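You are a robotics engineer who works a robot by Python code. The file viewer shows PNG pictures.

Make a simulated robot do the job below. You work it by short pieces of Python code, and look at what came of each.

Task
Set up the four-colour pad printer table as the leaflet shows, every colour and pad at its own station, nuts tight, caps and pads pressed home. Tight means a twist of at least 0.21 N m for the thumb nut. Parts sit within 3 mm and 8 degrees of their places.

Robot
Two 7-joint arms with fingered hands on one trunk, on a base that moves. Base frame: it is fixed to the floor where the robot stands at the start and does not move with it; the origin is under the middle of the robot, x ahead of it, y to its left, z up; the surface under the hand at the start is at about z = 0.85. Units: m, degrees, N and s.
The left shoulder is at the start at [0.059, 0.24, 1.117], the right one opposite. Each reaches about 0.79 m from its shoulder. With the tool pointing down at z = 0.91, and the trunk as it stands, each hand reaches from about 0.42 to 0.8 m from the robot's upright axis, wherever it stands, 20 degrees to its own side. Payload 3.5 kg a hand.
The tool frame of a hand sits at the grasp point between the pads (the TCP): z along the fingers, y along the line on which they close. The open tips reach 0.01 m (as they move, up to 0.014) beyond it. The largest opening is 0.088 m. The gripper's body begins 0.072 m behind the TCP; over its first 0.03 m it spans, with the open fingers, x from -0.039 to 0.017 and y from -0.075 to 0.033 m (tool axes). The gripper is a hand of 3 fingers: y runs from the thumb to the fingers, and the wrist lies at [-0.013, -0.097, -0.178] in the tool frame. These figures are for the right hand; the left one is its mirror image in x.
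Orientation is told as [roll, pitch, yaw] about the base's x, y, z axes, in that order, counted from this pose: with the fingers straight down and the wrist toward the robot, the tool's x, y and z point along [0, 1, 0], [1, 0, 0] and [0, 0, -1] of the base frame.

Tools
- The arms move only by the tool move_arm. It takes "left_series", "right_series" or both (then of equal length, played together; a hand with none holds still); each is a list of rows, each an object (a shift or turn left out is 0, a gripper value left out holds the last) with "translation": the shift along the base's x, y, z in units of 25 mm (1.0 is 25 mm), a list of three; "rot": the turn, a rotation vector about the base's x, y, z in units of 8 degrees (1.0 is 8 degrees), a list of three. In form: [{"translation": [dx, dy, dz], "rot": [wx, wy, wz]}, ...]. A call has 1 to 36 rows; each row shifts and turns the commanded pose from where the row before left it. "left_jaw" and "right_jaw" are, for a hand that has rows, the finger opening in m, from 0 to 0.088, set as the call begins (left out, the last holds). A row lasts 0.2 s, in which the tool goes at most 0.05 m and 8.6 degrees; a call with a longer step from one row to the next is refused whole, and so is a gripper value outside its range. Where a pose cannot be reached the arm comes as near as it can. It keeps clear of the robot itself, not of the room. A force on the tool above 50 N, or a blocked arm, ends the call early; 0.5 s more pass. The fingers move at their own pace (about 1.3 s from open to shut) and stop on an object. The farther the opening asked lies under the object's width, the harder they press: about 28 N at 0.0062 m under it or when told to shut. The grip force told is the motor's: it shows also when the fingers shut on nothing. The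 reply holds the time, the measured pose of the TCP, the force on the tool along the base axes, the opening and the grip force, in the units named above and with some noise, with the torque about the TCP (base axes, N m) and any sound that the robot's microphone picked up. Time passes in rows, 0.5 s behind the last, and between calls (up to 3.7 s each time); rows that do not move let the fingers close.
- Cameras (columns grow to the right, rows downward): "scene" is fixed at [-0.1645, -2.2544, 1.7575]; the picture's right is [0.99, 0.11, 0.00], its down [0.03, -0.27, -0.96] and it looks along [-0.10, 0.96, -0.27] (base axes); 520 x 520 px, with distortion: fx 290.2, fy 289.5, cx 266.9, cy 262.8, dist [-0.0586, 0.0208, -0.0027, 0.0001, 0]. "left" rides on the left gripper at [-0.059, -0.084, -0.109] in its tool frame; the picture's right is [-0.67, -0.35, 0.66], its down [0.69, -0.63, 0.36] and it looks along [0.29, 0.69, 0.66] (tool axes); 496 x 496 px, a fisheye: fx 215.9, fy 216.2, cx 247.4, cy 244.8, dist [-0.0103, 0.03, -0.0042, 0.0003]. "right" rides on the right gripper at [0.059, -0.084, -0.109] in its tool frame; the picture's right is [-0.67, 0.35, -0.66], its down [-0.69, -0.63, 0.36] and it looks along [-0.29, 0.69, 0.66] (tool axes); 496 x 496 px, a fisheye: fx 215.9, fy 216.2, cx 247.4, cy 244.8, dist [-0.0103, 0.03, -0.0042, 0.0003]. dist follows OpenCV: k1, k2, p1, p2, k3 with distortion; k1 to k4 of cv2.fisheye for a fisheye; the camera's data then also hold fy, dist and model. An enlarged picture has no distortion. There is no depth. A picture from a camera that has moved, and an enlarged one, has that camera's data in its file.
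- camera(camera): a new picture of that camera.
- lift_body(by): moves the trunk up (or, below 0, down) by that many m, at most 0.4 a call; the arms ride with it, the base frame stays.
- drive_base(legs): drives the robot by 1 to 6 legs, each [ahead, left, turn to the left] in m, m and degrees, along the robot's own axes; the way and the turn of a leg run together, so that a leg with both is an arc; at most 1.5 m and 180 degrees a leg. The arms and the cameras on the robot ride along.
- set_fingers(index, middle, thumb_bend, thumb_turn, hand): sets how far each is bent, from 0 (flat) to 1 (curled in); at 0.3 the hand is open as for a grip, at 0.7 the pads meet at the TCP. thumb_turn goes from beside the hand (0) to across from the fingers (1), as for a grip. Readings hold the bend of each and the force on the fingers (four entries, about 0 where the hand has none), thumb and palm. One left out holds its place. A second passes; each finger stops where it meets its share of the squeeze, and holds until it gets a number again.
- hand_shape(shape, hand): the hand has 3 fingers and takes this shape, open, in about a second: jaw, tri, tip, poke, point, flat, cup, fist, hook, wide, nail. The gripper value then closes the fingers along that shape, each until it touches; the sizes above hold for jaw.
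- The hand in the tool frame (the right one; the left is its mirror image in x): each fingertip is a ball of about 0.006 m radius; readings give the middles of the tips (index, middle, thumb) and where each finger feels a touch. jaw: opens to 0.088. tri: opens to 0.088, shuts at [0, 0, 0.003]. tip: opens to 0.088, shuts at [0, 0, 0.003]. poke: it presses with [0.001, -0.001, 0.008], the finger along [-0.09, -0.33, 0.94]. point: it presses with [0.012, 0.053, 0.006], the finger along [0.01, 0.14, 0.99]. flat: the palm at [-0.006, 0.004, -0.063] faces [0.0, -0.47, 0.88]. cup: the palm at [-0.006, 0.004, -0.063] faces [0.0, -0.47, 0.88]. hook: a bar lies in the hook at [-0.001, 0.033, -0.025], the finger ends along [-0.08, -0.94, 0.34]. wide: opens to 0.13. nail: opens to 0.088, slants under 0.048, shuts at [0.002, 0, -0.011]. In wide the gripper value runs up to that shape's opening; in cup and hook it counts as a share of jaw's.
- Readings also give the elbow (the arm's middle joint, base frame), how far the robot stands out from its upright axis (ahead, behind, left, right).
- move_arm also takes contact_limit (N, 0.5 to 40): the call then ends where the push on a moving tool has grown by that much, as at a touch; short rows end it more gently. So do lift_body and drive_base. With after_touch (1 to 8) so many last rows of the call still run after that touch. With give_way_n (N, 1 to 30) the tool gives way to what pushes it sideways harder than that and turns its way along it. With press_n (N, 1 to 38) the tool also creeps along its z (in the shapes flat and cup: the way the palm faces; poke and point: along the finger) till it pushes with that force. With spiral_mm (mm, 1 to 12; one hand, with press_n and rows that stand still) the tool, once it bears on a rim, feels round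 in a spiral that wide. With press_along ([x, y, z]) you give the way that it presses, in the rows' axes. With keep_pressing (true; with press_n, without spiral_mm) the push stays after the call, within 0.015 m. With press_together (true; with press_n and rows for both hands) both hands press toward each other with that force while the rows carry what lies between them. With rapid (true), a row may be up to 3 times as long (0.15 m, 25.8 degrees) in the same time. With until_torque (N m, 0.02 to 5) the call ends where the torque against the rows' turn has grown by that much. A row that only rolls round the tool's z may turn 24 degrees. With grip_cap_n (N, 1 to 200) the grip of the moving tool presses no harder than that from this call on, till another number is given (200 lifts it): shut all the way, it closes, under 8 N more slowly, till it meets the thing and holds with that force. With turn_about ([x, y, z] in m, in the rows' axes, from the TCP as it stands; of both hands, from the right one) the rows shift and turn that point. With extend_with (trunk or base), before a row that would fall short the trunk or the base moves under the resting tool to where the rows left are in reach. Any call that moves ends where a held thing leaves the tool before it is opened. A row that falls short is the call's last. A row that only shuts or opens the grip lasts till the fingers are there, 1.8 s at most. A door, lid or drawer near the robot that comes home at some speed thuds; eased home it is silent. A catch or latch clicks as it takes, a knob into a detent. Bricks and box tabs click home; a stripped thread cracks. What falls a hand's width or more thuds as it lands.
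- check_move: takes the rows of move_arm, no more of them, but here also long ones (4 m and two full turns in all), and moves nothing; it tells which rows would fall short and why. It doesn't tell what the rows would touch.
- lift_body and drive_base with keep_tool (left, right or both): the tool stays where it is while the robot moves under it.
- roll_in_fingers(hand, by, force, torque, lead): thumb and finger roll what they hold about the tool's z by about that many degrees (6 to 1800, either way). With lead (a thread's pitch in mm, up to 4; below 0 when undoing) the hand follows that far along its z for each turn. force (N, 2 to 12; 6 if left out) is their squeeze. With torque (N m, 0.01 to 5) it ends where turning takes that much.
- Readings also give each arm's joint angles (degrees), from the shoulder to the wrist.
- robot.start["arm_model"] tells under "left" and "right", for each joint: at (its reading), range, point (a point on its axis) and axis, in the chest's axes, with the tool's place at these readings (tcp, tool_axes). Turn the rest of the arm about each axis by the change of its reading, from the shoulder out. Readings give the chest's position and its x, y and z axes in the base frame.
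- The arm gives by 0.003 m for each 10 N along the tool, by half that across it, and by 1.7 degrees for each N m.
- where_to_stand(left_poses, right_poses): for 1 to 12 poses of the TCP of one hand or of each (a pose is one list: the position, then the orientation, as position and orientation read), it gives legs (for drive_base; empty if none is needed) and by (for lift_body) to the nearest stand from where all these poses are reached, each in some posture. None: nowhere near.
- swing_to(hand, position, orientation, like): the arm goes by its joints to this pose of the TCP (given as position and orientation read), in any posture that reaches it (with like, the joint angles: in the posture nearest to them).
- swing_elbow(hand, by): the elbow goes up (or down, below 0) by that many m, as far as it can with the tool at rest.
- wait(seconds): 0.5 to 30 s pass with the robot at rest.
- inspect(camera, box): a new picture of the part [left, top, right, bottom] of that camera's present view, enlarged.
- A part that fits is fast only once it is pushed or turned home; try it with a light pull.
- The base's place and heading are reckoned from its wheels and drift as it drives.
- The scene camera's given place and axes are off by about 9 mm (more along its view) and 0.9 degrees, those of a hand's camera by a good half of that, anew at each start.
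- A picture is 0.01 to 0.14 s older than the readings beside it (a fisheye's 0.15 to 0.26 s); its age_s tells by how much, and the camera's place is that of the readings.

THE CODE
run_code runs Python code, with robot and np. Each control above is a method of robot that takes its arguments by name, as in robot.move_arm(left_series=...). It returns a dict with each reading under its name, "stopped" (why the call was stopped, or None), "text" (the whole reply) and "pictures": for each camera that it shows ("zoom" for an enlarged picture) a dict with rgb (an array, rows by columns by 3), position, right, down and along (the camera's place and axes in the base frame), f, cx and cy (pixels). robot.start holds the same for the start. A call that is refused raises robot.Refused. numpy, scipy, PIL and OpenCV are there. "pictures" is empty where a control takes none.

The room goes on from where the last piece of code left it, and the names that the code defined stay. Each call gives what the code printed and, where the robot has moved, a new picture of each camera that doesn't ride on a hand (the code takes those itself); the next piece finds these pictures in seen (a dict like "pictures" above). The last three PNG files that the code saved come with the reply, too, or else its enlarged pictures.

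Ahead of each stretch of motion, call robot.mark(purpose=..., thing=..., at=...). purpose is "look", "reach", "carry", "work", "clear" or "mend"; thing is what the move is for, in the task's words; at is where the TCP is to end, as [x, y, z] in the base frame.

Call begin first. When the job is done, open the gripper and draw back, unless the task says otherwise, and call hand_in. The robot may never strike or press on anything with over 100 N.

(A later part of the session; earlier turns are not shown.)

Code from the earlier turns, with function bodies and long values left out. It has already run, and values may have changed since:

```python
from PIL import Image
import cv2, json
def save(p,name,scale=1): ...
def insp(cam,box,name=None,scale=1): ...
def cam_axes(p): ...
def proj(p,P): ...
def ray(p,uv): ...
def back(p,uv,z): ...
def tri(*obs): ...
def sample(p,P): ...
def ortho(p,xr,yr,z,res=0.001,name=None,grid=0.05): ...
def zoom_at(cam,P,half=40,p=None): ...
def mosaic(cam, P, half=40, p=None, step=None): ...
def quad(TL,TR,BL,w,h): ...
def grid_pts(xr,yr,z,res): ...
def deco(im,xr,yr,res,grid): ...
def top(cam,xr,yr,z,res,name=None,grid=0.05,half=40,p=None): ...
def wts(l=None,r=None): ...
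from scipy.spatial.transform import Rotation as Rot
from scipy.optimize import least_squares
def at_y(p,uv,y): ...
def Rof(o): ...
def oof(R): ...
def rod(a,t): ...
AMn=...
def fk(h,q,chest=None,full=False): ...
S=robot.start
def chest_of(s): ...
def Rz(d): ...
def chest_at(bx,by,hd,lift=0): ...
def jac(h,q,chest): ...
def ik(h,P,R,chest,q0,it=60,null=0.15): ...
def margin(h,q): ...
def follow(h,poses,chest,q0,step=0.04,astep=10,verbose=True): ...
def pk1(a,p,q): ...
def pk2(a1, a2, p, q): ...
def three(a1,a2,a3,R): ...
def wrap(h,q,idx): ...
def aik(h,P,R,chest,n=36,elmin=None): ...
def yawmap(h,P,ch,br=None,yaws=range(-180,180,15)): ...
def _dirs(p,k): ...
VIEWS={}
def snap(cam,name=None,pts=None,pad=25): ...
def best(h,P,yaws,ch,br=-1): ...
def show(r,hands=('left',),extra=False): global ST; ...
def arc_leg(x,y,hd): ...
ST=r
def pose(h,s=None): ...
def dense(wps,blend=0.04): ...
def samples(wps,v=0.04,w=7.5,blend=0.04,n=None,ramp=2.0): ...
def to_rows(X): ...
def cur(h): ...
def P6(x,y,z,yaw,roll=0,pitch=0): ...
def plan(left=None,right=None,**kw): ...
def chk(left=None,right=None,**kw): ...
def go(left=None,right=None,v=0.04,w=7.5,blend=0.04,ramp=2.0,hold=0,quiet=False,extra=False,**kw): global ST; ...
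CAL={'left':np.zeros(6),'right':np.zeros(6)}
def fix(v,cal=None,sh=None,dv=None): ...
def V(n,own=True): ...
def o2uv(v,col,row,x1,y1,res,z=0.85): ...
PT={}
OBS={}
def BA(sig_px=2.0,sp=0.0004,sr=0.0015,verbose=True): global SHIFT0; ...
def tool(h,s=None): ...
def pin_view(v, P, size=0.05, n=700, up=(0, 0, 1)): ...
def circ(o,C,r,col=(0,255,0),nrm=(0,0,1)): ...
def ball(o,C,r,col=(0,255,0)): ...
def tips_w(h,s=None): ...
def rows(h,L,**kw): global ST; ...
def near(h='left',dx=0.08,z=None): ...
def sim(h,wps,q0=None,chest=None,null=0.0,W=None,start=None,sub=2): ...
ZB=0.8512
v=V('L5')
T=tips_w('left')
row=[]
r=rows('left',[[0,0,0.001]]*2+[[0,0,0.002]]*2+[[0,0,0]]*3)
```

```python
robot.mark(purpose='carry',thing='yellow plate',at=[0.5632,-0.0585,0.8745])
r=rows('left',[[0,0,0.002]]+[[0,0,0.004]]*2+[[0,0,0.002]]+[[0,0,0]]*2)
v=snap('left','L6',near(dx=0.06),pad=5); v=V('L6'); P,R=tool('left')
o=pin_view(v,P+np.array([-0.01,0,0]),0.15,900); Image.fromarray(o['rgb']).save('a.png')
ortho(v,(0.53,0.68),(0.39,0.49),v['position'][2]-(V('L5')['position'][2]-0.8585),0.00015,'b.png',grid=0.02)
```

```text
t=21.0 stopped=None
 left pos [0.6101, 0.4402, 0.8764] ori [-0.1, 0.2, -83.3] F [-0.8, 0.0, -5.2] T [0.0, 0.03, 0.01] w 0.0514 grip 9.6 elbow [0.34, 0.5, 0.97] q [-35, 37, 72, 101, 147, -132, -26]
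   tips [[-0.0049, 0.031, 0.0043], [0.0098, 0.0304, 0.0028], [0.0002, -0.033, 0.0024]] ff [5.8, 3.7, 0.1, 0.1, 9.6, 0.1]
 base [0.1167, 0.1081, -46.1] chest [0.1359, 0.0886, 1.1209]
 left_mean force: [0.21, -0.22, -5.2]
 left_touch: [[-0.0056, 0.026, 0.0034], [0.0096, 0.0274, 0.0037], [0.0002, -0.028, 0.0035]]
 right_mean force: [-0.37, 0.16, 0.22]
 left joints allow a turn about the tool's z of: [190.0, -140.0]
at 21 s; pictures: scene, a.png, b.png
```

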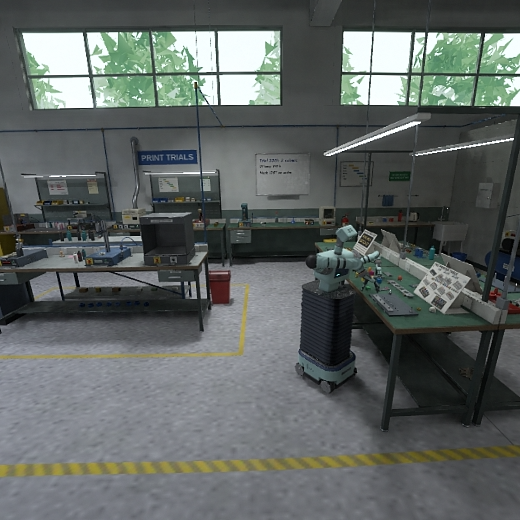

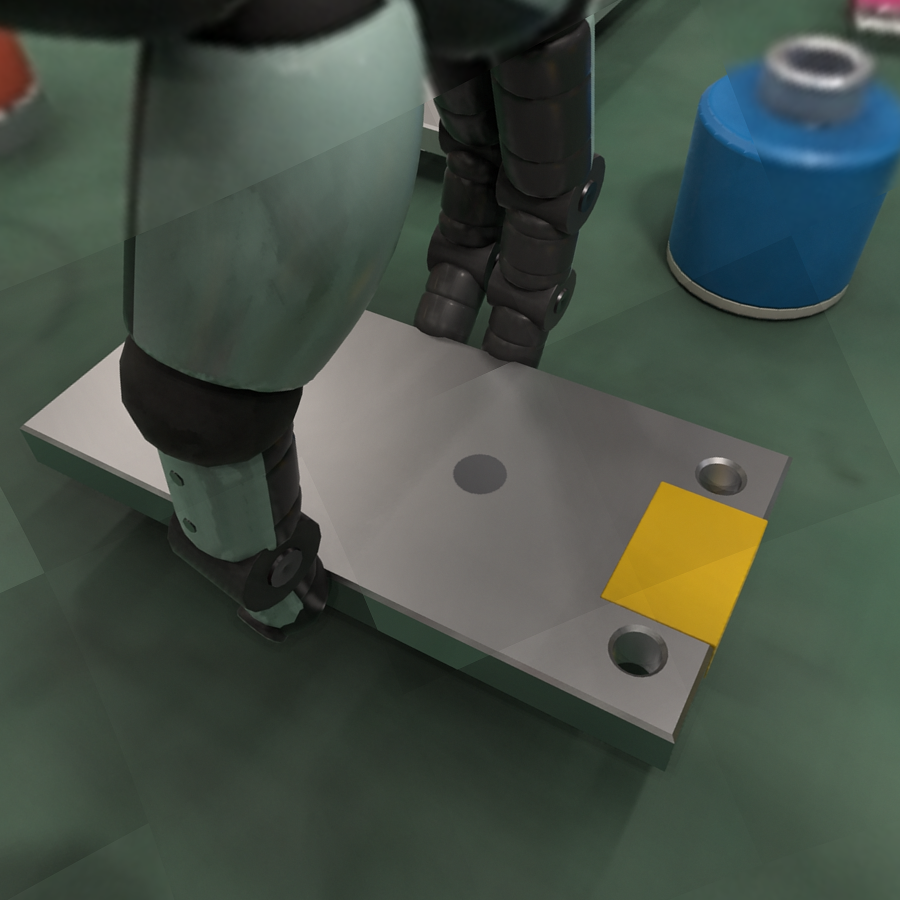

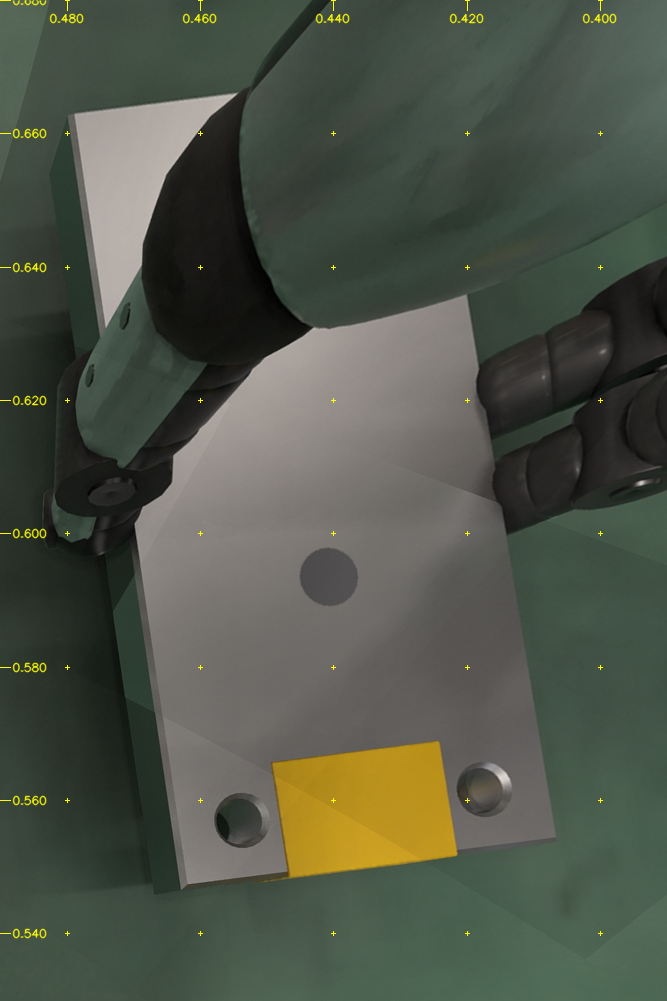

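```python
ZB=0.8503; ZP=ZB+0.010
EXTRA=[lambda cal,X:np.array([(X[k][2]-ZP)/0.0005 for k in('Ydot','Yh1','Yh2','Mh1','Mh2','Mdot','Bh1','Bh2')])]
def o2w(col,row,x1,y1,res,z): return np.array([x1-row*res,y1-col*res,z])
old3=V('L3'); old6=V('L6'); z6=old6['position'][2]-(V('L5')['position'][2]-0.8585)
f3={k:proj(old3,o2w(*c,0.68,0.49,0.00015,0.8592)) for k,c in dict(h1=(253,846),h2=(493,817),dot=(348,604),t1=(286,789),t2=(450,770),FL=(199,908),FR=(560,866),BL=(107,124)).items()}
f6={k:proj(old6,o2w(*c,0.68,0.49,0.00015,z6)) for k,c in dict(h1=(242,820),h2=(484,789),dot=(329,576),t1=(272,763),t2=(439,741),FL=(186,884),FR=(555,838),BL=(75,114)).items()}
RES=BA(2.0)
W3={k:back(V('L3'),uv,ZP) for k,uv in f3.items()}; m=(W3['h1']+W3['h2'])/2; b=W3['h1']-W3['h2']; sc=0.036/np.linalg.norm(b); print('hole dist',np.linalg.norm(b))
a=W3['BL']-W3['FL']; a/=np.linalg.norm(a); b=np.cross([0,0,1],a)
PLATE={k:np.array([(w-m)@a*sc,(w-m)@b*sc,0]) for k,w in W3.items()}
for k in PLATE: print(k,(PLATE[k]*1e3).round(1))
PLATE['BR']=PLATE['BL']*[1,-1,1]
def pnp(v,obs,model,x0):
    ks=list(obs); M=np.array([model[k] for k in ks]); U=np.array([obs[k] for k in ks])
    f=lambda x:(proj(v,M@Rot.from_euler('xyz',x[3:],degrees=True).as_matrix().T+x[:3])-U).ravel()
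    s=least_squares(f,x0,x_scale=[.001]*3+[1]*3); return s.x,np.abs(s.fun).max()
x,e=pnp(V('L6'),f6,PLATE,[0.56,0.435,0.875,0,0,7]); print(x.round(4),e)
def tcp_from_cam(v):
    raw=v['raw']; A=np.array([raw['right'],raw['down'],raw['along']]); R=A.T@CT[v['cam']]; U,_,Vt=np.linalg.svd(R); R=U@Vt
    return raw['position']-R@np.array([-0.059 if v['cam']=='left' else 0.059,-0.084,-0.109]),R
CT={}
for h,n in(('left','L0'),('right','R0')):
    raw=VIEWS[n]['raw']; CT[h]=np.array([raw['right'],raw['down'],raw['along']])@Rof(S[h+'_orientation'])
print(CT['left'].round(3))
for n in('L2','L3','L4','L5','L6'):
    P,R=tcp_from_cam(VIEWS[n]); print(n,P.round(4),oof(R).round(2))
for k in('p3','p4','p8','stL','stR','peg2','peg4','cBR'): print(k,PT[k].round(4))
```

```text
left [-0.3  0.1 -3.5] [ 0.22  0.11 -0.48] sd [1.  1.7 1.5] [0.14 0.14 0.12]
right [-8.7 -1.8  1.5] [0.07 0.16 0.11] sd [1.9 1.8 1.9] [0.16 0.14 0.14]
shift0 [-1.    6.46 -1.31]
L0 15 med px 0.8 [ 0.   0.2 -0.2] [0.   0.02 0.04]
L1 16 med px 0.9 [-0.1 -0.2  0.1] [ 0.   -0.02 -0.06]
L2 10 med px 0.5 [ 0.1 -0.   0.1] [ 0.01  0.   -0.01]
R0 19 med px 0.7 [ 0.2 -0.2  0.1] [0.03 0.08 0.03]
R1 11 med px 0.8 [-0.4  0.1  0. ] [-0.05 -0.11 -0.02]
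R2 10 med px 0.8 [ 0.1  0.1 -0.1] [ 0.03  0.04 -0.  ]
hole dist 0.03623404290728427
h1 [-0.1 18.   0. ]
h2 [  0.1 -18.    0. ]
dot [34.1 -0.3  0. ]
t1 [ 7.8 12.1  0. ]
t2 [  7.8 -12.5   0. ]
FL [-8.3 27.1  0. ]
FR [ -8.3 -27.1   0. ]
BL [109.3  27.1   0. ]
[0.5589 0.4379 0.8796 0.2329 2.0946 7.1901] 1.5035587264324022
[[-0.669 -0.348  0.657]
 [ 0.686 -0.63   0.364]
 [ 0.287  0.694  0.66 ]]
L2 [0.5933 0.4528 0.9498] [ -0.27  -0.28 -82.98]
L3 [0.6053 0.4383 0.86  ] [ -0.21  -0.   -83.37]
L4 [0.6061 0.4375 0.8778] [-1.700e-01  6.000e-02 -8.334e+01]
L5 [0.6068 0.4391 0.8602] [ -0.1   -0.23 -83.41]
L6 [0.6099 0.4401 0.8768] [-1.40e-01 -6.00e-02 -8.34e+01]
p3 [ 0.5205 -0.1197  0.8731]
p4 [ 0.5241 -0.1553  0.8733]
p8 [ 0.5413 -0.3071  0.874 ]
stL [0.5847 0.0036 0.9088]
stR [ 0.6233 -0.3355  0.909 ]
peg2 [ 0.4645 -0.1439  0.8874]
peg4 [ 0.4822 -0.2956  0.8876]
cBR [ 0.6678 -0.3548  0.8666]
at 21 s; pictures: none, as the robot has not moved
```

```python
def Tm(P,R):
    T=np.eye(4); T[:3,:3]=R; T[:3,3]=P; return T
def Tx(x): return Tm(x[:3],Rot.from_euler('xyz',x[3:],degrees=True).as_matrix())
def inhand(name,x):
    P,R=tcp_from_cam(VIEWS[name]); return np.linalg.inv(Tm(P,R))@Tx(x)
def tcp_for(xobj,G,yawref):
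    T=Tx(np.array(xobj,float))@np.linalg.inv(G); o=oof(T[:3,:3]); o[2]=(o[2]-yawref+180)%360-180+yawref; return np.r_[T[:3,3],o]
G=inhand('L6',x)
AY=6.52; U=np.array([np.cos(np.radians(AY)),np.sin(np.radians(AY)),0]); Vv=np.array([-U[1],U[0],0])
ZT=0.8663  # top of the table's base
S1=np.array([0.5137,-0.0616,ZT]); STN=[S1-Vv*0.076*i for i in range(4)]
tg=tcp_for(np.r_[STN[0]+[0,0,0.010],0,0,AY],G,-83); print(tg.round(4))
c=cur('left'); hov=tg+[0,0,0.045,0,0,0]
W=[P6(c[0],c[1],0.955,c[5]),np.r_[tg[:2],0.955,tg[3:]],hov]
o=sim('left',W,null=0.01); print('elbow min',min(p[2][3][2] for p in o),o[-1][2][3].round(2)); chk(W)
robot.mark(purpose='carry',thing='yellow plate',at=tg[:3].tolist())
r=go(W,v=0.03,ramp=3,blend=0.05,extra=True)
if not r['stopped']: r=show(robot.swing_elbow(hand='left',by=0.10))
```

```text
[ 5.64800e-01 -6.00000e-02  8.75500e-01  1.95840e+00 -2.72900e-01
 -8.40711e+01]
elbow min 0.9717748970389235 [0.61 0.31 1.02]
17 rows: every row is in reach
left fingertips at the last pose, as now bent (base frame): [[0.559, -0.092, 0.917], [0.574, -0.09, 0.918], [0.557, -0.028, 0.917]]
t=23.9 stopped=stopped in row 13 (left hand): the held thing left the tool; the commanded pose is now the measured one
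 left pos [0.5901, 0.2278, 0.957] ori [0.8, -0.3, -83.2] F [0.0, -0.2, -0.5] T [0.01, 0.0, 0.02] w 0.0248 grip 10.5 elbow [0.41, 0.49, 0.99] q [-30, 49, 63, 136, 135, -108, 6]
   tips [[-0.0033, 0.0129, 0.0008], [0.0092, 0.0166, 0.0017], [-0.0014, -0.0094, 0.0003]] ff [0.0, 0.1, 0.0, 0.1, 0.0, 0.0]
 base [0.1167, 0.1081, -46.1] chest [0.1364, 0.0873, 1.1214]
 left joints allow a turn about the tool's z of: [60.0, -20.0]
 stopped in row 13 (left hand): the held thing left the tool; the commanded pose is now the measured one
at 24 s; pictures: scene
```

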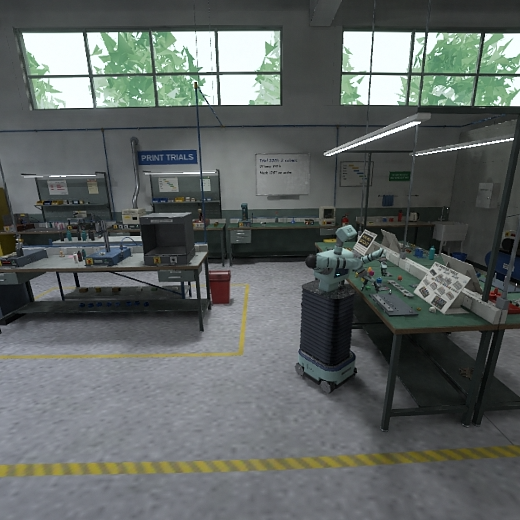

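```python
print(ST['text'][-400:])
p=insp('scene',[345,250,412,312],'a.png',2)
p=robot.camera(camera='left')['pictures']['left']; save(p,'b.png',2)
```

```text
the tool's z of: [60.0, -20.0]
trunk travel left (down, up): [-0.2, 0.254]
robot x, y, heading: [0.1167, 0.1081, -46.1]
stands out: [0.556, 0.244, 0.555, 0.555]
chest position: [0.1364, 0.0873, 1.1214]
chest axes: [[0.6841, -0.709, -0.1714], [0.7195, 0.6945, -0.0006], [0.1195, -0.1229, 0.9852]]
stopped in row 13 (left hand): the held thing left the tool; the commanded pose is now the measured one
at 25 s; pictures: a.png, b.png
```

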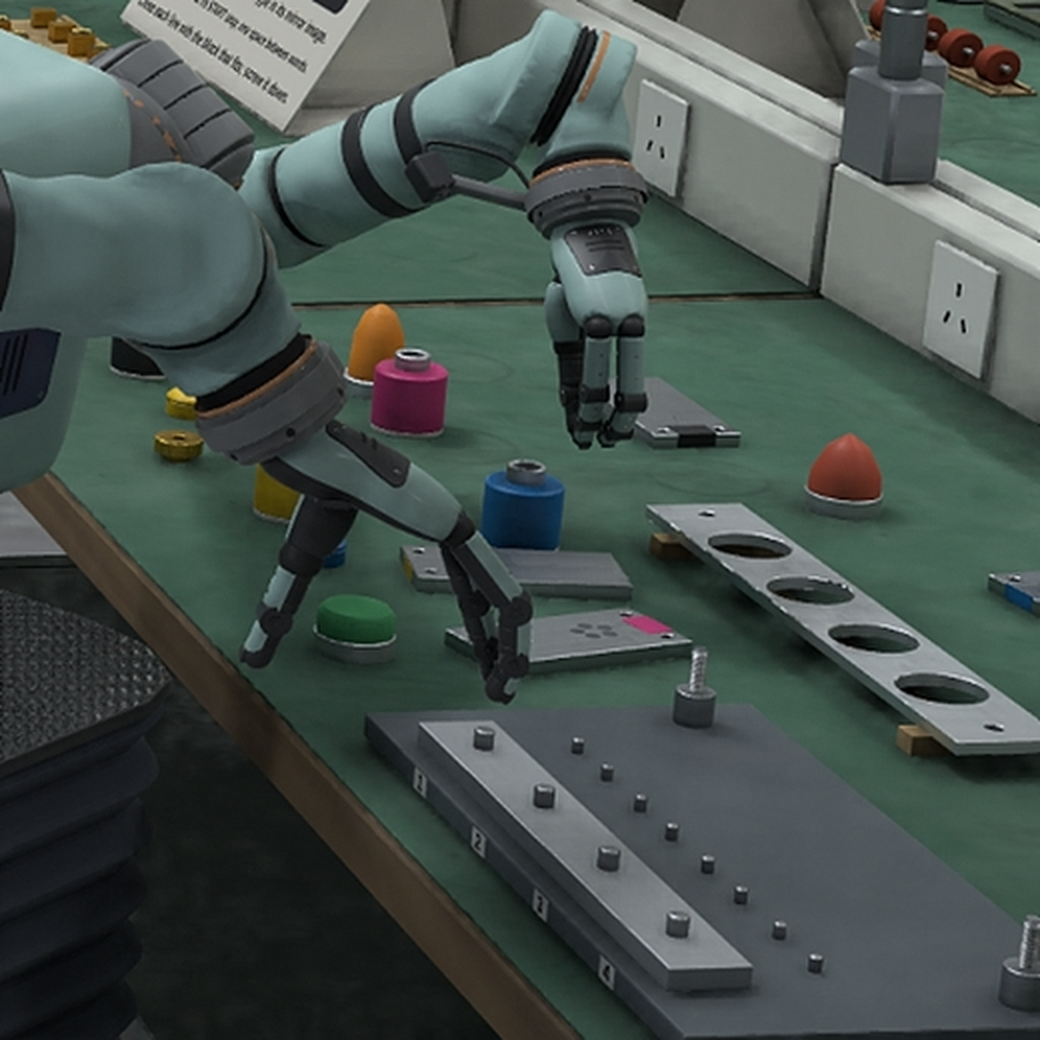

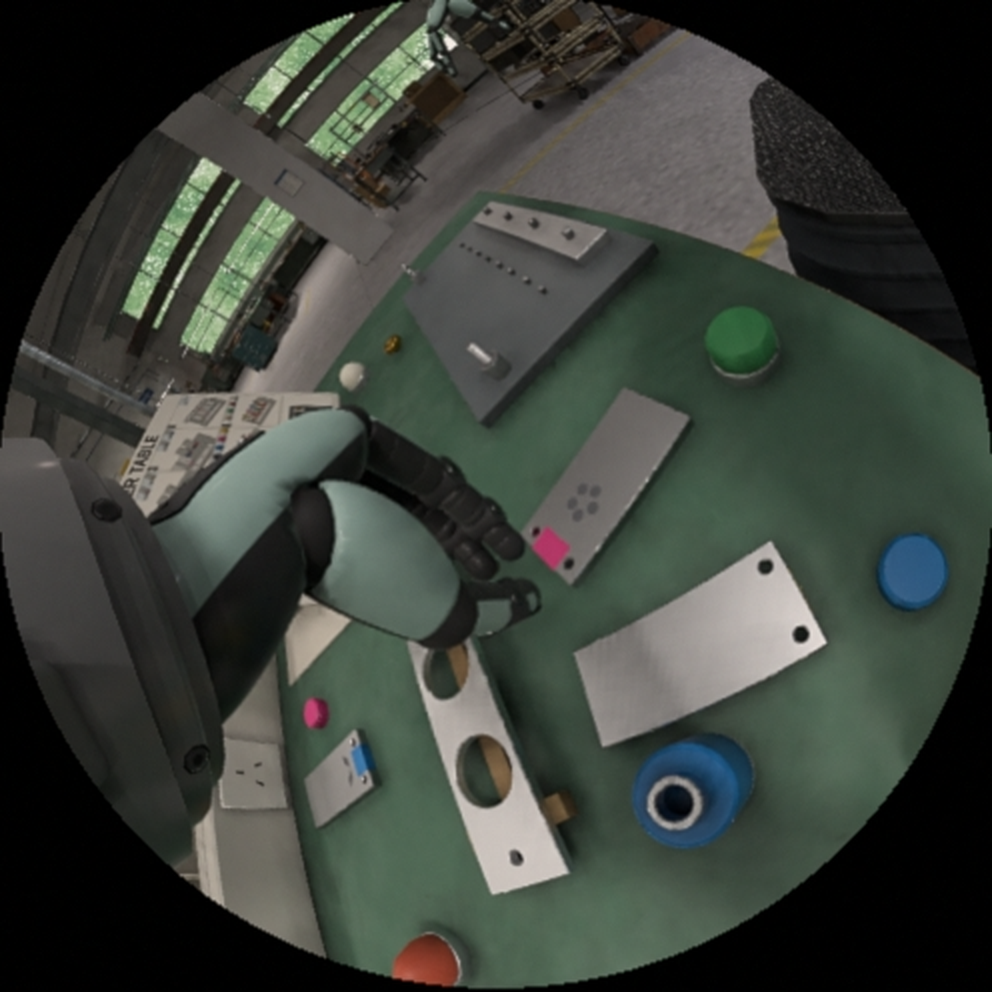

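```python
vv=snap('left','L7',grid_pts((0.40,0.98),(-0.35,0.42),0.86,0.03),pad=5); v=V('L7')
ortho(v,(0.38,0.78),(0.0,0.40),ZP,0.0004,'a.png',grid=0.05)
old5=fix(VIEWS['L5'],np.r_[0.0004,0.0005,-0.0028,np.radians([0.22,0.12,-0.49])])
f5={k:proj(old5,o2w(*c,0.68,0.49,0.00015,0.8592)) for k,c in dict(h1=(245,838),h2=(487,808),dot=(340,593),t1=(277,781),t2=(444,760),FL=(190,902),FR=(556,856),BL=(94,108)).items()}
for n,f in(('L3',f3),('L5',f5),('L6',f6)):
    x_,e=pnp(V(n),f,PLATE,[0.56,0.435,0.865,0,0,7]); G_=inhand(n,x_); print(n,x_.round(4),round(e,1),'centre in tool',((G_@[0.051,0,0,1])[:3]*1e3).round(1))
o=pin_view(V('L6'),tcp_from_cam(VIEWS['L6'])[0]+[0,0.015,0.025],0.11,900); o['rgb']=(255*(o['rgb']/255.)**0.6).astype(np.uint8); Image.fromarray(o['rgb']).save('b.png')
```

```text
L3 [ 0.5552  0.4346  0.861  -0.      0.      6.69  ] 0.0 centre in tool [ 0.8 -2.2 -1. ]
L5 [ 0.5563  0.4364  0.862  -0.3981 -0.3384  7.0876] 1.1 centre in tool [ 0.5 -3.6 -2. ]
L6 [0.5589 0.4379 0.8796 0.2329 2.0946 7.1901] 1.5 centre in tool [ 0.  -4.2 -0.9]
at 25 s; pictures: a.png, b.png
```

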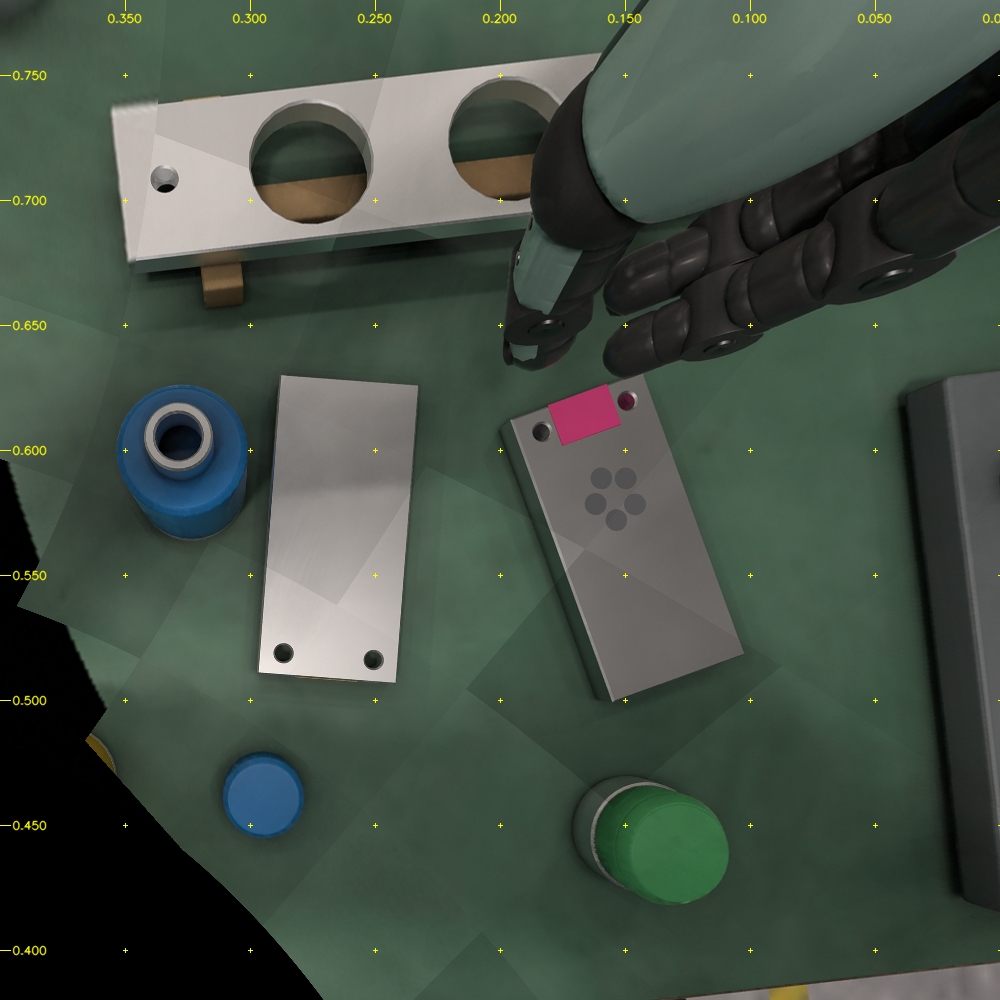

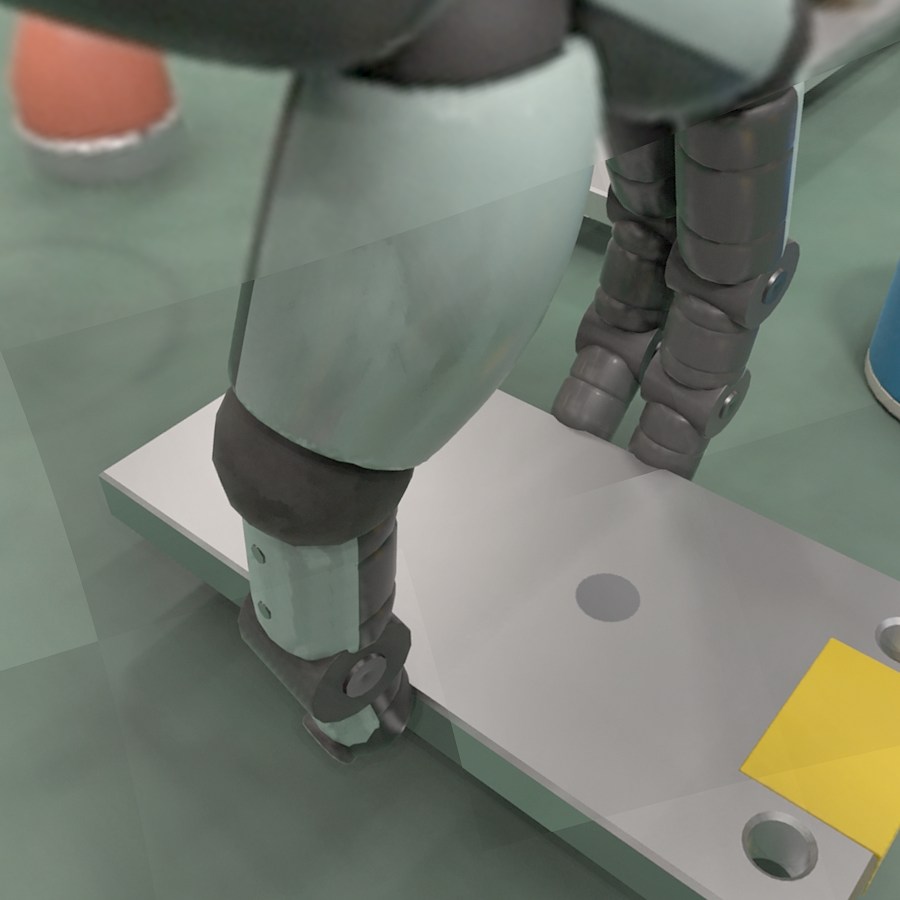

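```python
EXTRA.append(lambda cal,X:((CT['left'].T@cal['left'][:3])[1]-Y_T)/0.0005)
Y_T=(CT['left'].T@CAL['left'][:3])[1]+0.003
RES=BA(2.0); print('cam shift in tool',(CT['left'].T@CAL['left'][:3]*1e3).round(1))
def side(n,xp,yr=(-0.06,0.06),zr=(-0.05,0.015),res=0.0002):
    v=V(n,own=False); P,R=tcp_from_cam(VIEWS[n]); ys=np.arange(yr[0],yr[1],res); zs=np.arange(zr[0],zr[1],res); Z,Y=np.meshgrid(zs,ys,indexing='ij')
    im=sample(v,P+np.stack([np.full_like(Y,xp),Y,Z],-1)@R.T); im=(255*(im/255.)**0.55).astype(np.uint8)
    for y in np.arange(-0.06,0.061,0.01):
        for z in np.arange(-0.05,0.02,0.01): cv2.drawMarker(im,(int((y-yr[0])/res),int((z-zr[0])/res)),(255,255,0) if abs(z)>1e-4 else (255,0,0),cv2.MARKER_CROSS,5,1)
    cv2.putText(im,n,(5,20),0,0.7,(0,255,255),2); return im
Image.fromarray(np.vstack([np.hstack([side(a,-0.007),side(b,-0.007)]) for a,b in(('L0','L5'),('L6','L3'),('L4','L7'))])).save('a.png')
```

```text
left [-1.  -1.7 -1.5] [ 0.13  0.15 -0.56] sd [0.9 1.3 1. ] [0.13 0.14 0.12]
right [-7.6 -3.2  3.9] [0.11 0.12 0.03] sd [1.8 1.6 1.2] [0.16 0.14 0.13]
shift0 [-2.42  4.2  -1.29]
L0 15 med px 0.8 [ 0.   0.2 -0.2] [0.01 0.03 0.05]
L1 16 med px 0.9 [ 0.  -0.1  0.1] [-0.01  0.01 -0.05]
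L2 10 med px 0.5 [-0.   0.   0.1] [ 0.01 -0.04 -0.01]
R0 19 med px 0.6 [ 0.2 -0.2  0.1] [0.04 0.08 0.03]
R1 11 med px 0.9 [-0.4  0.1  0. ] [-0.05 -0.14 -0.03]
R2 10 med px 0.8 [ 0.2  0.1 -0.1] [0.01 0.06 0.  ]
cam shift in tool [-1.   0.4 -2.3]
at 25 s; pictures: a.png
```

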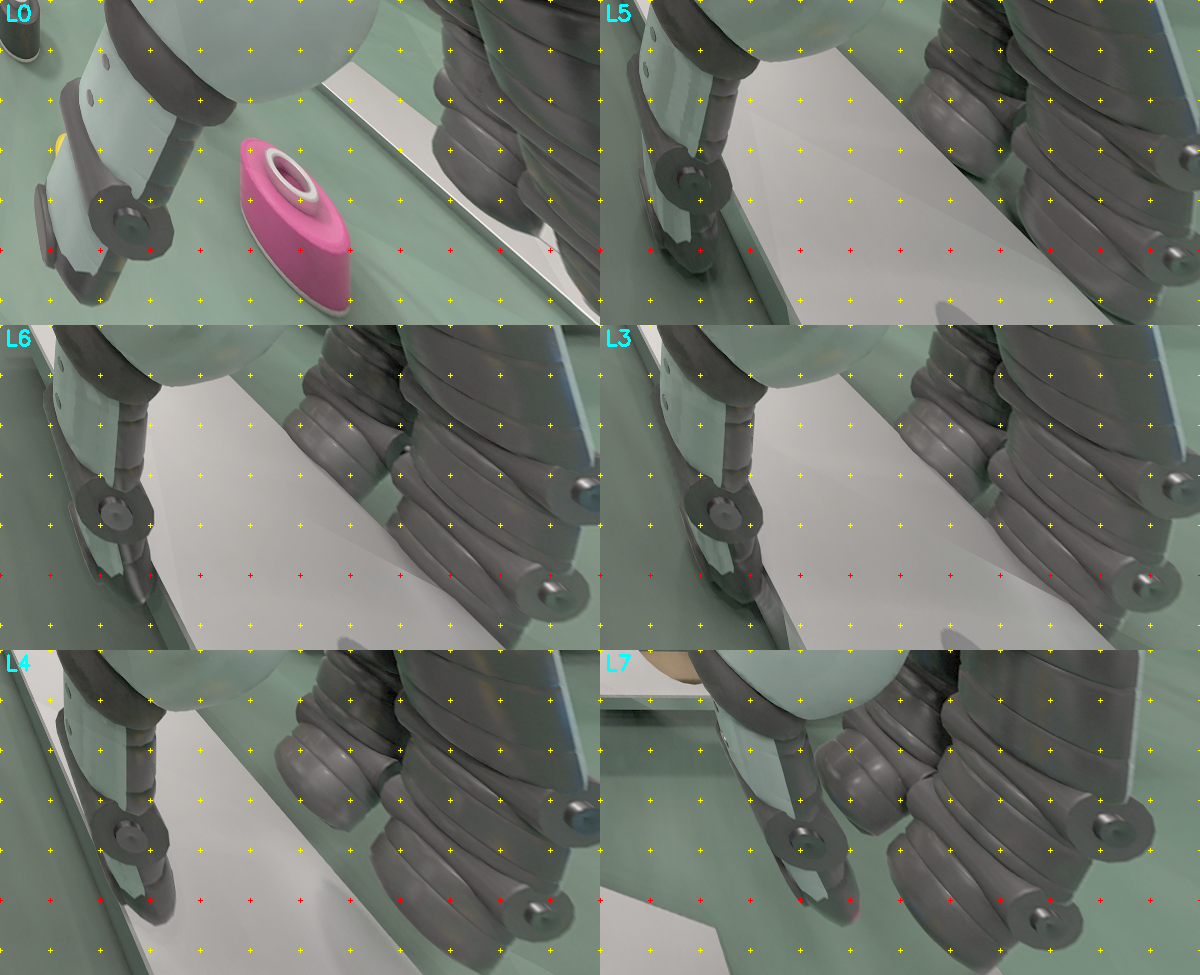

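```python
for k in('Mh1','Mh2','Mdot','p3','p4','p8','stL','stR','peg2','peg4','cBR','nB'): print(k,PT[k].round(4))
# magenta plate from L7
v=V('L7'); ortho(v,(0.49,0.65),(0.085,0.215),ZP,0.0002,'a.png',grid=0.02)
W=[P6(0.563,0.150,0.93,-250),P6(0.563,0.150,0.86,-250)]
chk(W)
o=sim('left',W,null=0.02)
for x,q,pts,e in o[::6]+[o[-1]]: print(x.round(2),q.round(0),pts[3].round(2),round(e,3))
```

```text
Mh1 [0.6068 0.1828 0.8603]
Mh2 [0.6191 0.1488 0.8604]
Mdot [0.581  0.1536 0.8602]
p3 [ 0.5218 -0.1214  0.8735]
p4 [ 0.5255 -0.1568  0.8737]
p8 [ 0.5429 -0.3081  0.8745]
stL [0.5859 0.0017 0.9089]
stR [ 0.6248 -0.3363  0.9093]
peg2 [ 0.466  -0.1456  0.8879]
peg4 [ 0.4839 -0.2967  0.8882]
cBR [ 0.6691 -0.3555  0.8669]
nB [0.5874 0.3227 0.9013]
26 rows: left hand would fall short: row 12, 13, 14, 16 (row 12: joint 5 at its end (1 is at the shoulder); short by 0.001 m and 3.0 degrees; another posture of the arm reaches the last pose; with extend_with the robot looks for a place from which the rows are in reach)
left fingertips at the last pose, as now bent (base frame): [[0.565, 0.156, 0.857], [0.551, 0.153, 0.857], [0.565, 0.141, 0.858]]
[  0.59   0.23   0.96   0.79  -0.3  -84.27] [ -30.   50.   62.  135.  136. -109.    5.] [0.41 0.49 0.99] 0.0
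[   0.59    0.22    0.95    0.69   -0.26 -107.11] [ -27.   56.   56.  129.  148. -114.  -10.] [0.44 0.49 1.  ] 0.0
[   0.58    0.21    0.95    0.57   -0.21 -130.86] [ -23.   65.   47.  123.  158. -121.  -25.] [0.48 0.48 1.03] 0.0
[   0.58    0.19    0.95    0.46   -0.17 -154.61] [ -20.   76.   37.  120.  164. -125.  -41.] [0.52 0.46 1.07] 0.008
[ 5.7000e-01  1.8000e-01  9.4000e-01  3.4000e-01 -1.3000e-01 -1.7836e+02] [ -17.   91.   25.  119.  164. -121.  -64.] [0.55 0.44 1.13] 0.018
[ 5.7000e-01  1.7000e-01  9.4000e-01  2.3000e-01 -9.0000e-02 -2.0211e+02] [  13.  103.  -11.  122.  164. -120.  -83.] [0.58 0.39 1.18] 0.017
[ 5.7000e-01  1.6000e-01  9.3000e-01  1.2000e-01 -4.0000e-02 -2.2586e+02] [  41.   96.  -37.  127.  164. -135.  -83.] [0.6  0.37 1.16] 0.017
[ 5.6000e-01  1.5000e-01  9.0000e-01  0.0000e+00 -0.0000e+00 -2.4958e+02] [  53.   90.  -52.  132.  161. -142.  -90.] [0.62 0.33 1.14] 0.0
[ 5.6e-01  1.5e-01  8.6e-01  0.0e+00  0.0e+00 -2.5e+02] [  47.   85.  -53.  130.  151. -138.  -93.] [0.62 0.33 1.11] 0.0
at 25 s; pictures: scene, a.png
```

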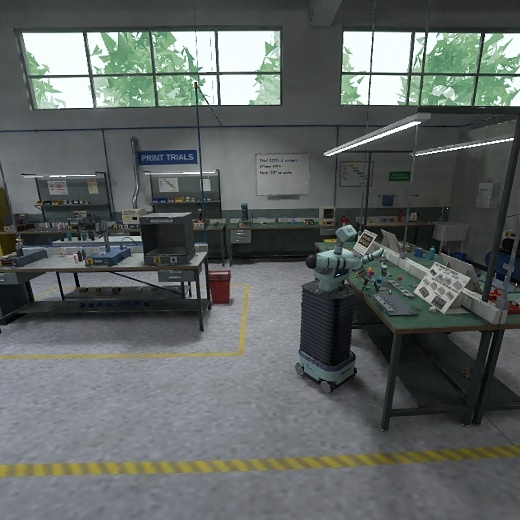

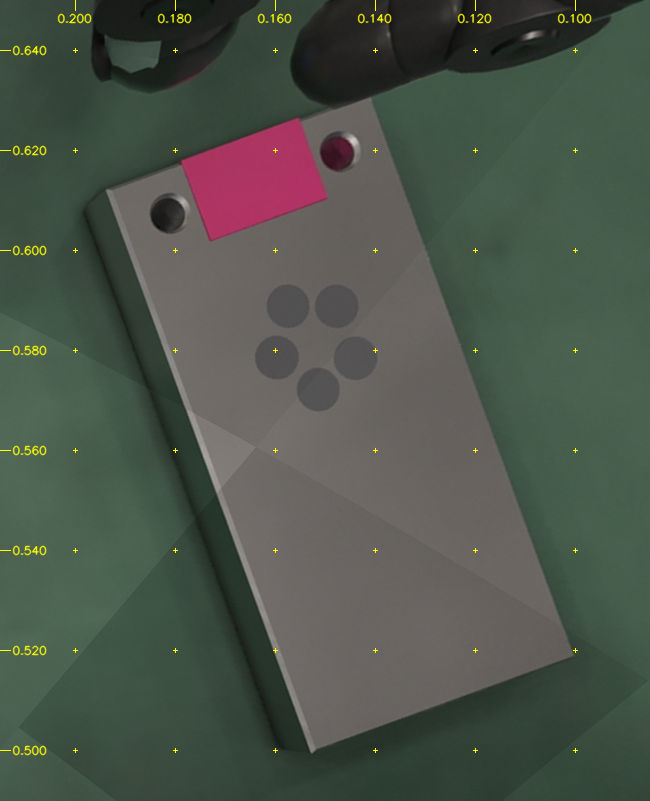

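```python
MC=np.array([0.5653,0.1464]); MY=19.9
robot.mark(purpose='reach',thing='magenta plate',at=[0.565,0.146,0.86])
r=show(robot.swing_elbow(hand='left',by=0.14))
W=[P6(*MC,0.90,MY-270),P6(*MC,0.86,MY-270)]
chk(W)
o=sim('left',W+[P6(*MC,0.866,-83.5),P6(*MC,0.93,-83.5),P6(0.575,-0.137,0.93,-83.5),P6(0.575,-0.137,0.876,-83.5)],null=0.02)
np.set_printoptions(suppress=True,linewidth=200)
for x,q,pts,e in o[::8]+[o[-1]]: print(x.round(2),q.round(0),pts[3].round(2),round(e,3))
```

```text
t=25.9 stopped=None
 left pos [0.5925, 0.2255, 0.9579] ori [0.7, -0.1, -83.2] F [-0.5, -0.4, -0.1] T [0.0, 0.02, 0.0] w 0.0001 grip 10.2 elbow [0.39, 0.53, 1.12] q [-61, 62, 68, 134, 132, -72, -17]
 base [0.1167, 0.1081, -46.1] chest [0.1369, 0.0845, 1.1176]
25 rows: every row is in reach
left fingertips at the last pose, as now bent (base frame): [[0.567, 0.152, 0.855], [0.554, 0.148, 0.857], [0.563, 0.145, 0.857]]
[  0.59   0.22   0.96   0.7   -0.1  -84.27] [-60.  63.  67. 133. 133. -73. -18.] [0.39 0.53 1.12] 0.0
[   0.59    0.21    0.95    0.57   -0.08 -115.07] [-48.  71.  58. 125. 148. -90. -38.] [0.45 0.51 1.11] 0.0
[   0.58    0.2     0.94    0.43   -0.06 -146.79] [ -39.   83.   45.  120.  160. -104.  -56.] [0.5  0.47 1.12] 0.0
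[   0.58    0.18    0.92    0.3    -0.04 -178.51] [ -29.   99.   29.  118.  164. -109.  -78.] [0.55 0.42 1.17] 0.004
[   0.57    0.17    0.91    0.17   -0.02 -210.22] [ -33.  123.   22.  119.  164.  -99. -111.] [0.58 0.34 1.25] 0.0
[   0.57    0.15    0.9     0.03   -0.   -241.94] [ -43.  135.   32.  123.  152.  -97. -127.] [0.59 0.28 1.26] 0.0
[   0.57    0.15    0.86    0.      0.   -230.41] [ -53.  137.   34.  119.  151.  -87. -126.] [0.6  0.26 1.25] 0.0
[   0.57    0.15    0.86    0.      0.   -198.69] [ -52.  129.   31.  115.  161.  -81. -114.] [0.59 0.3  1.24] 0.0
[   0.57    0.15    0.86    0.      0.   -166.97] [-47. 116.  27. 117. 160. -72. -97.] [0.58 0.37 1.22] 0.0
[   0.57    0.15    0.86    0.      0.   -135.26] [-46.  97.  31. 123. 145. -63. -68.] [0.54 0.44 1.17] 0.0
[   0.57    0.15    0.87    0.      0.   -103.54] [-55.  85.  39. 133. 121. -47. -37.] [0.49 0.48 1.15] 0.0
[  0.57   0.14   0.92   0.     0.   -83.5 ] [-59.  79.  56. 142. 108. -51.   1.] [0.47 0.5  1.15] 0.0
[  0.57  -0.02   0.93   0.     0.   -83.5 ] [-48. 122.  47. 131.  87. -32.  39.] [0.58 0.33 1.24] 0.0
[  0.57  -0.14   0.88   0.     0.   -83.5 ] [-62. 147.  55. 111.  73. -22.  57.] [0.6  0.2  1.23] 0.018
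[  0.57  -0.14   0.88   0.     0.   -83.5 ] [-64. 147.  56. 111.  71. -23.  58.] [0.6  0.2  1.23] 0.019
at 26 s; pictures: scene
```

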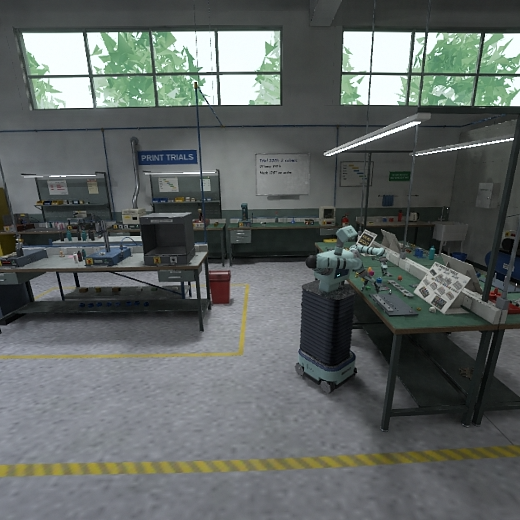

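```python
ch=chest_of(ST); pk=P6(*MC,0.93,MY-270)
so=[x for x in aik('left',pk[:3],Rof(pk[3:]),ch,n=36,elmin=1.05) if x[1][5]<0]
rest=[P6(*MC,0.86,MY-270),P6(*MC,0.866,-83.5),P6(*MC,0.93,-83.5),P6(0.575,-0.137,0.93,-83.5),P6(0.575,-0.137,0.876,-83.5)]
q_now=np.array(ST['left_joint angles'])
for mg,q,el in sorted(so,key=lambda s:s[2][2]):
    o=sim('left',rest,q,ch,0.02,start=pk); Q=np.array([p[1] for p in o])
    tr=np.array([fk('left',q_now+(q-q_now)*t,ch)[0] for t in np.linspace(0,1,20)])
    print(q.round(0),el.round(2),'minmarg %.0f err %.3f maxdq %.0f elmin %.2f'%(min(margin('left',x) for x in Q),max(p[3] for p in o),np.abs(np.diff(Q,axis=0)).max(),min(p[2][3][2] for p in o)),'end',Q[-1].round(0),'swing zmin %.3f'%tr[:,2].min(),np.abs(tr[:,:2]-tr[0,:2]).max(0).round(2))
```

```text
[ 136.  -17.  136.  128. -113.  -81.  116.] [ 0.34 -0.07  1.19] minmarg 0 err 0.335 maxdq 26 elmin 1.17 end [161.  39. 147. 144. -13. -28. 172.] swing zmin 0.831 [0.16 0.31]
[ 105.   92. -100.  128.  163. -130. -104.] [0.61 0.32 1.2 ] minmarg 0 err 0.023 maxdq 14 elmin 1.06 end [ 58.  67. -51. 120.  79. -68.  48.] swing zmin 0.887 [0.1  0.16]
[ 142.  -11.  144.  128. -123.  -74.  121.] [ 0.35 -0.05  1.23] minmarg 0 err 0.335 maxdq 26 elmin 1.19 end [161.  39. 147. 144. -13. -28. 172.] swing zmin 0.824 [0.16 0.34]
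[ 132.   88. -131.  128.  158. -117. -116.] [0.6  0.31 1.24] minmarg 0 err 0.023 maxdq 11 elmin 1.13 end [ 79.  73. -79. 120.  74. -51.  53.] swing zmin 0.883 [0.13 0.19]
[ -48.  126.   49.  128.  158. -117. -116.] [0.6  0.31 1.24] minmarg 0 err 0.019 maxdq 8 elmin 1.15 end [-64. 147.  56. 111.  71. -23.  58.] swing zmin 0.932 [0.03 0.07]
[ -33.  133.   30.  128.  156. -106. -126.] [0.58 0.29 1.27] minmarg 0 err 0.019 maxdq 8 elmin 1.15 end [-64. 147.  56. 111.  71. -23.  58.] swing zmin 0.919 [0.03 0.08]
[ -26.  141.   19.  128.  156.  -96. -136.] [0.56 0.26 1.3 ] minmarg 0 err 0.019 maxdq 7 elmin 1.14 end [-64. 147.  56. 111.  71. -23.  58.] swing zmin 0.911 [0.04 0.09]
at 26 s; pictures: none, as the robot has not moved
```

```python
def sim(h,wps,q0=None,chest=None,null=0.01,start=None,sub=2):
    q=np.array(ST[h+'_joint angles'] if q0 is None else q0,float); chest=chest or chest_of(ST)
    rg=AMn[h]['rng']; mid=rg.mean(1); hw=(rg[:,1]-rg[:,0])/2
    X=samples([cur(h) if start is None else start]+list(wps),v=0.02,w=4); out=[]
    for x in X[1:]:
        for k in range(sub+1):
            p,RT,J,pts=jac(h,q,chest); e=np.r_[x[:3]-p,Rot.from_matrix(Rof(x[3:])@RT.T).as_rotvec()]; free=np.ones(7)
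            g=-((q-mid)/hw)**9*null
            for _ in range(3):
                Jw=J*free; Ji=Jw.T@np.linalg.inv(Jw@Jw.T+1e-5*np.eye(6)); dq=np.degrees(Ji@e+(np.eye(7)-Ji@Jw)@(g*free))
                bad=((q+dq>rg[:,1])|(q+dq<rg[:,0]))&(free>0)
                if not bad.any(): break
                free[bad]=0
            q=np.clip(q+np.clip(dq,-10,10),rg[:,0],rg[:,1])
        p,RT,J,pts=jac(h,q,chest); out.append((x,q.copy(),pts,np.linalg.norm(x[:3]-p)))
    return out
def summ(o,h='left'):
    Q=np.array([p[1] for p in o]); E=np.array([p[2][3] for p in o]); i=E[:,2].argmin()
    return 'minmarg %.0f err %.3f maxdq %.0f elbow min %s end q %s elbow %s'%(min(margin(h,x) for x in Q),max(p[3] for p in o),np.abs(np.diff(Q,axis=0)).max() if len(Q)>1 else 0,E[i].round(2),Q[-1].round(0),E[-1].round(2))
for lift in (0,0.05,0.08,0.12):
    c2=(ch[0]+[0,0,lift],ch[1]); st=cur('left')+[0,0,lift,0,0,0]
    o1=sim('left',[pk],q_now,c2,start=st); o2=sim('left',rest,o1[-1][1],c2,start=pk)
    print(lift,summ(o1)); print('    ',summ(o2))
```

```text
0 minmarg 0 err 0.043 maxdq 23 elbow min [0.43 0.52 1.12] end q [ -59.  126.   59.  125.  157. -119. -115.] elbow [0.59 0.31 1.23]
     minmarg 0 err 0.011 maxdq 9 elbow min [0.46 0.5  1.17] end q [-66. 147.  59. 113.  74. -25.  54.] elbow [0.61 0.2  1.22]
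0.05 minmarg 0 err 0.000 maxdq 5 elbow min [0.44 0.51 1.16] end q [ -47.  139.   34.  124.  146.  -93. -132.] elbow [0.59 0.25 1.31]
     minmarg 0 err 0.045 maxdq 13 elbow min [0.48 0.48 1.22] end q [-66. 146.  53. 115.  58. -21.  65.] elbow [0.61 0.21 1.27]
0.08 minmarg 2 err 0.000 maxdq 11 elbow min [0.44 0.51 1.19] end q [ -53.  143.   33.  122.  141.  -85. -135.] elbow [0.6  0.23 1.33]
     minmarg 0 err 0.063 maxdq 30 elbow min [0.52 0.46 1.23] end q [-65. 147.  48. 115.  44. -18.  78.] elbow [0.61 0.21 1.3 ]
0.12 minmarg 6 err 0.000 maxdq 8 elbow min [0.61 0.33 1.17] end q [  35.   77.  -45.  126.  147. -146.  -89.] elbow [0.61 0.33 1.17]
     minmarg 8 err 0.000 maxdq 7 elbow min [0.56 0.25 1.03] end q [ 32.  44. -33. 108.  63. -72.  30.] elbow [0.56 0.25 1.03]
at 26 s; pictures: none, as the robot has not moved
```

```python
robot.mark(purpose='reach',thing='magenta plate',at=[0.565,0.146,0.86])
r=show(robot.lift_body(by=0.12))
W=[P6(*MC,0.93,MY-270),P6(*MC,0.885,MY-270)]
chk(W); print(summ(sim('left',W)))
r=go(W,blend=0.01,left_jaw=0.066,extra=True)
```

```text
t=27.9 stopped=None
 left pos [0.5902, 0.2277, 1.0764] ori [1.0, 0.0, -83.3] F [1.5, -0.5, -0.6] T [0.01, 0.0, -0.03] w 0.0001 grip 9.5 elbow [0.4, 0.54, 1.23] q [-54, 69, 57, 131, 126, -74, -10]
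 base [0.1166, 0.1082, -46.1] chest [0.1095, 0.1147, 1.2466]
 the right hand was carried 0.017 m aside: 
25 rows: every row is in reach
left fingertips at the last pose, as now bent (base frame): [[0.57, 0.15, 0.882], [0.556, 0.146, 0.884], [0.566, 0.143, 0.884]]
minmarg 8 err 0.000 maxdq 4 elbow min [0.58 0.33 1.12] end q [  29.   63.  -47.  110.  141. -153.  -91.] elbow [0.58 0.33 1.12]
t=33.5 stopped=None
 left pos [0.5645, 0.1462, 0.8866] ori [0.0, -0.6, 110.2] F [0.0, 0.5, 0.4] T [0.0, -0.04, 0.0] w 0.0672 grip 0.1 elbow [0.6, 0.32, 1.16] q [37, 68, -59, 112, 135, -138, -100]
   tips [[-0.0051, 0.0396, 0.0032], [0.0095, 0.038, 0.0026], [0.0001, -0.0401, 0.0032]] ff [0.0, 0.0, 0.0, 0.1, 0.1, 0.0]
 base [0.1167, 0.1081, -46.1] chest [0.1098, 0.1124, 1.2448]
 left joints allow a turn about the tool's z of: [80.0, -150.0]
at 34 s; pictures: scene
```

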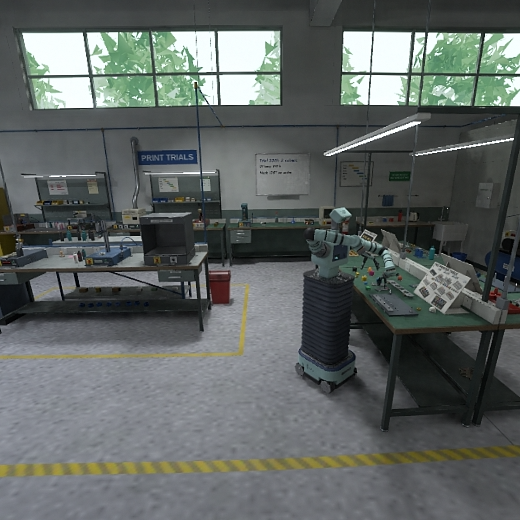

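```python
old=V('L7')
for k,c in dict(Mh1=(170,213),Mh2=(340,151),Mdot=(315,343)).items(): OBS['L7',k]=proj(old,o2w(*c,0.65,0.215,0.0002,ZP))
vv=snap('left','L8',np.vstack([near(dx=0.06,z=0.86),grid_pts((0.44,0.64),(0.22,0.34),0.86,0.03).reshape(-1,3)]),pad=5)
ortho(V('L8'),(0.43,0.65),(0.085,0.35),ZP,0.00025,'a.png',grid=0.02)
```

```text
at 34 s; pictures: a.png
```

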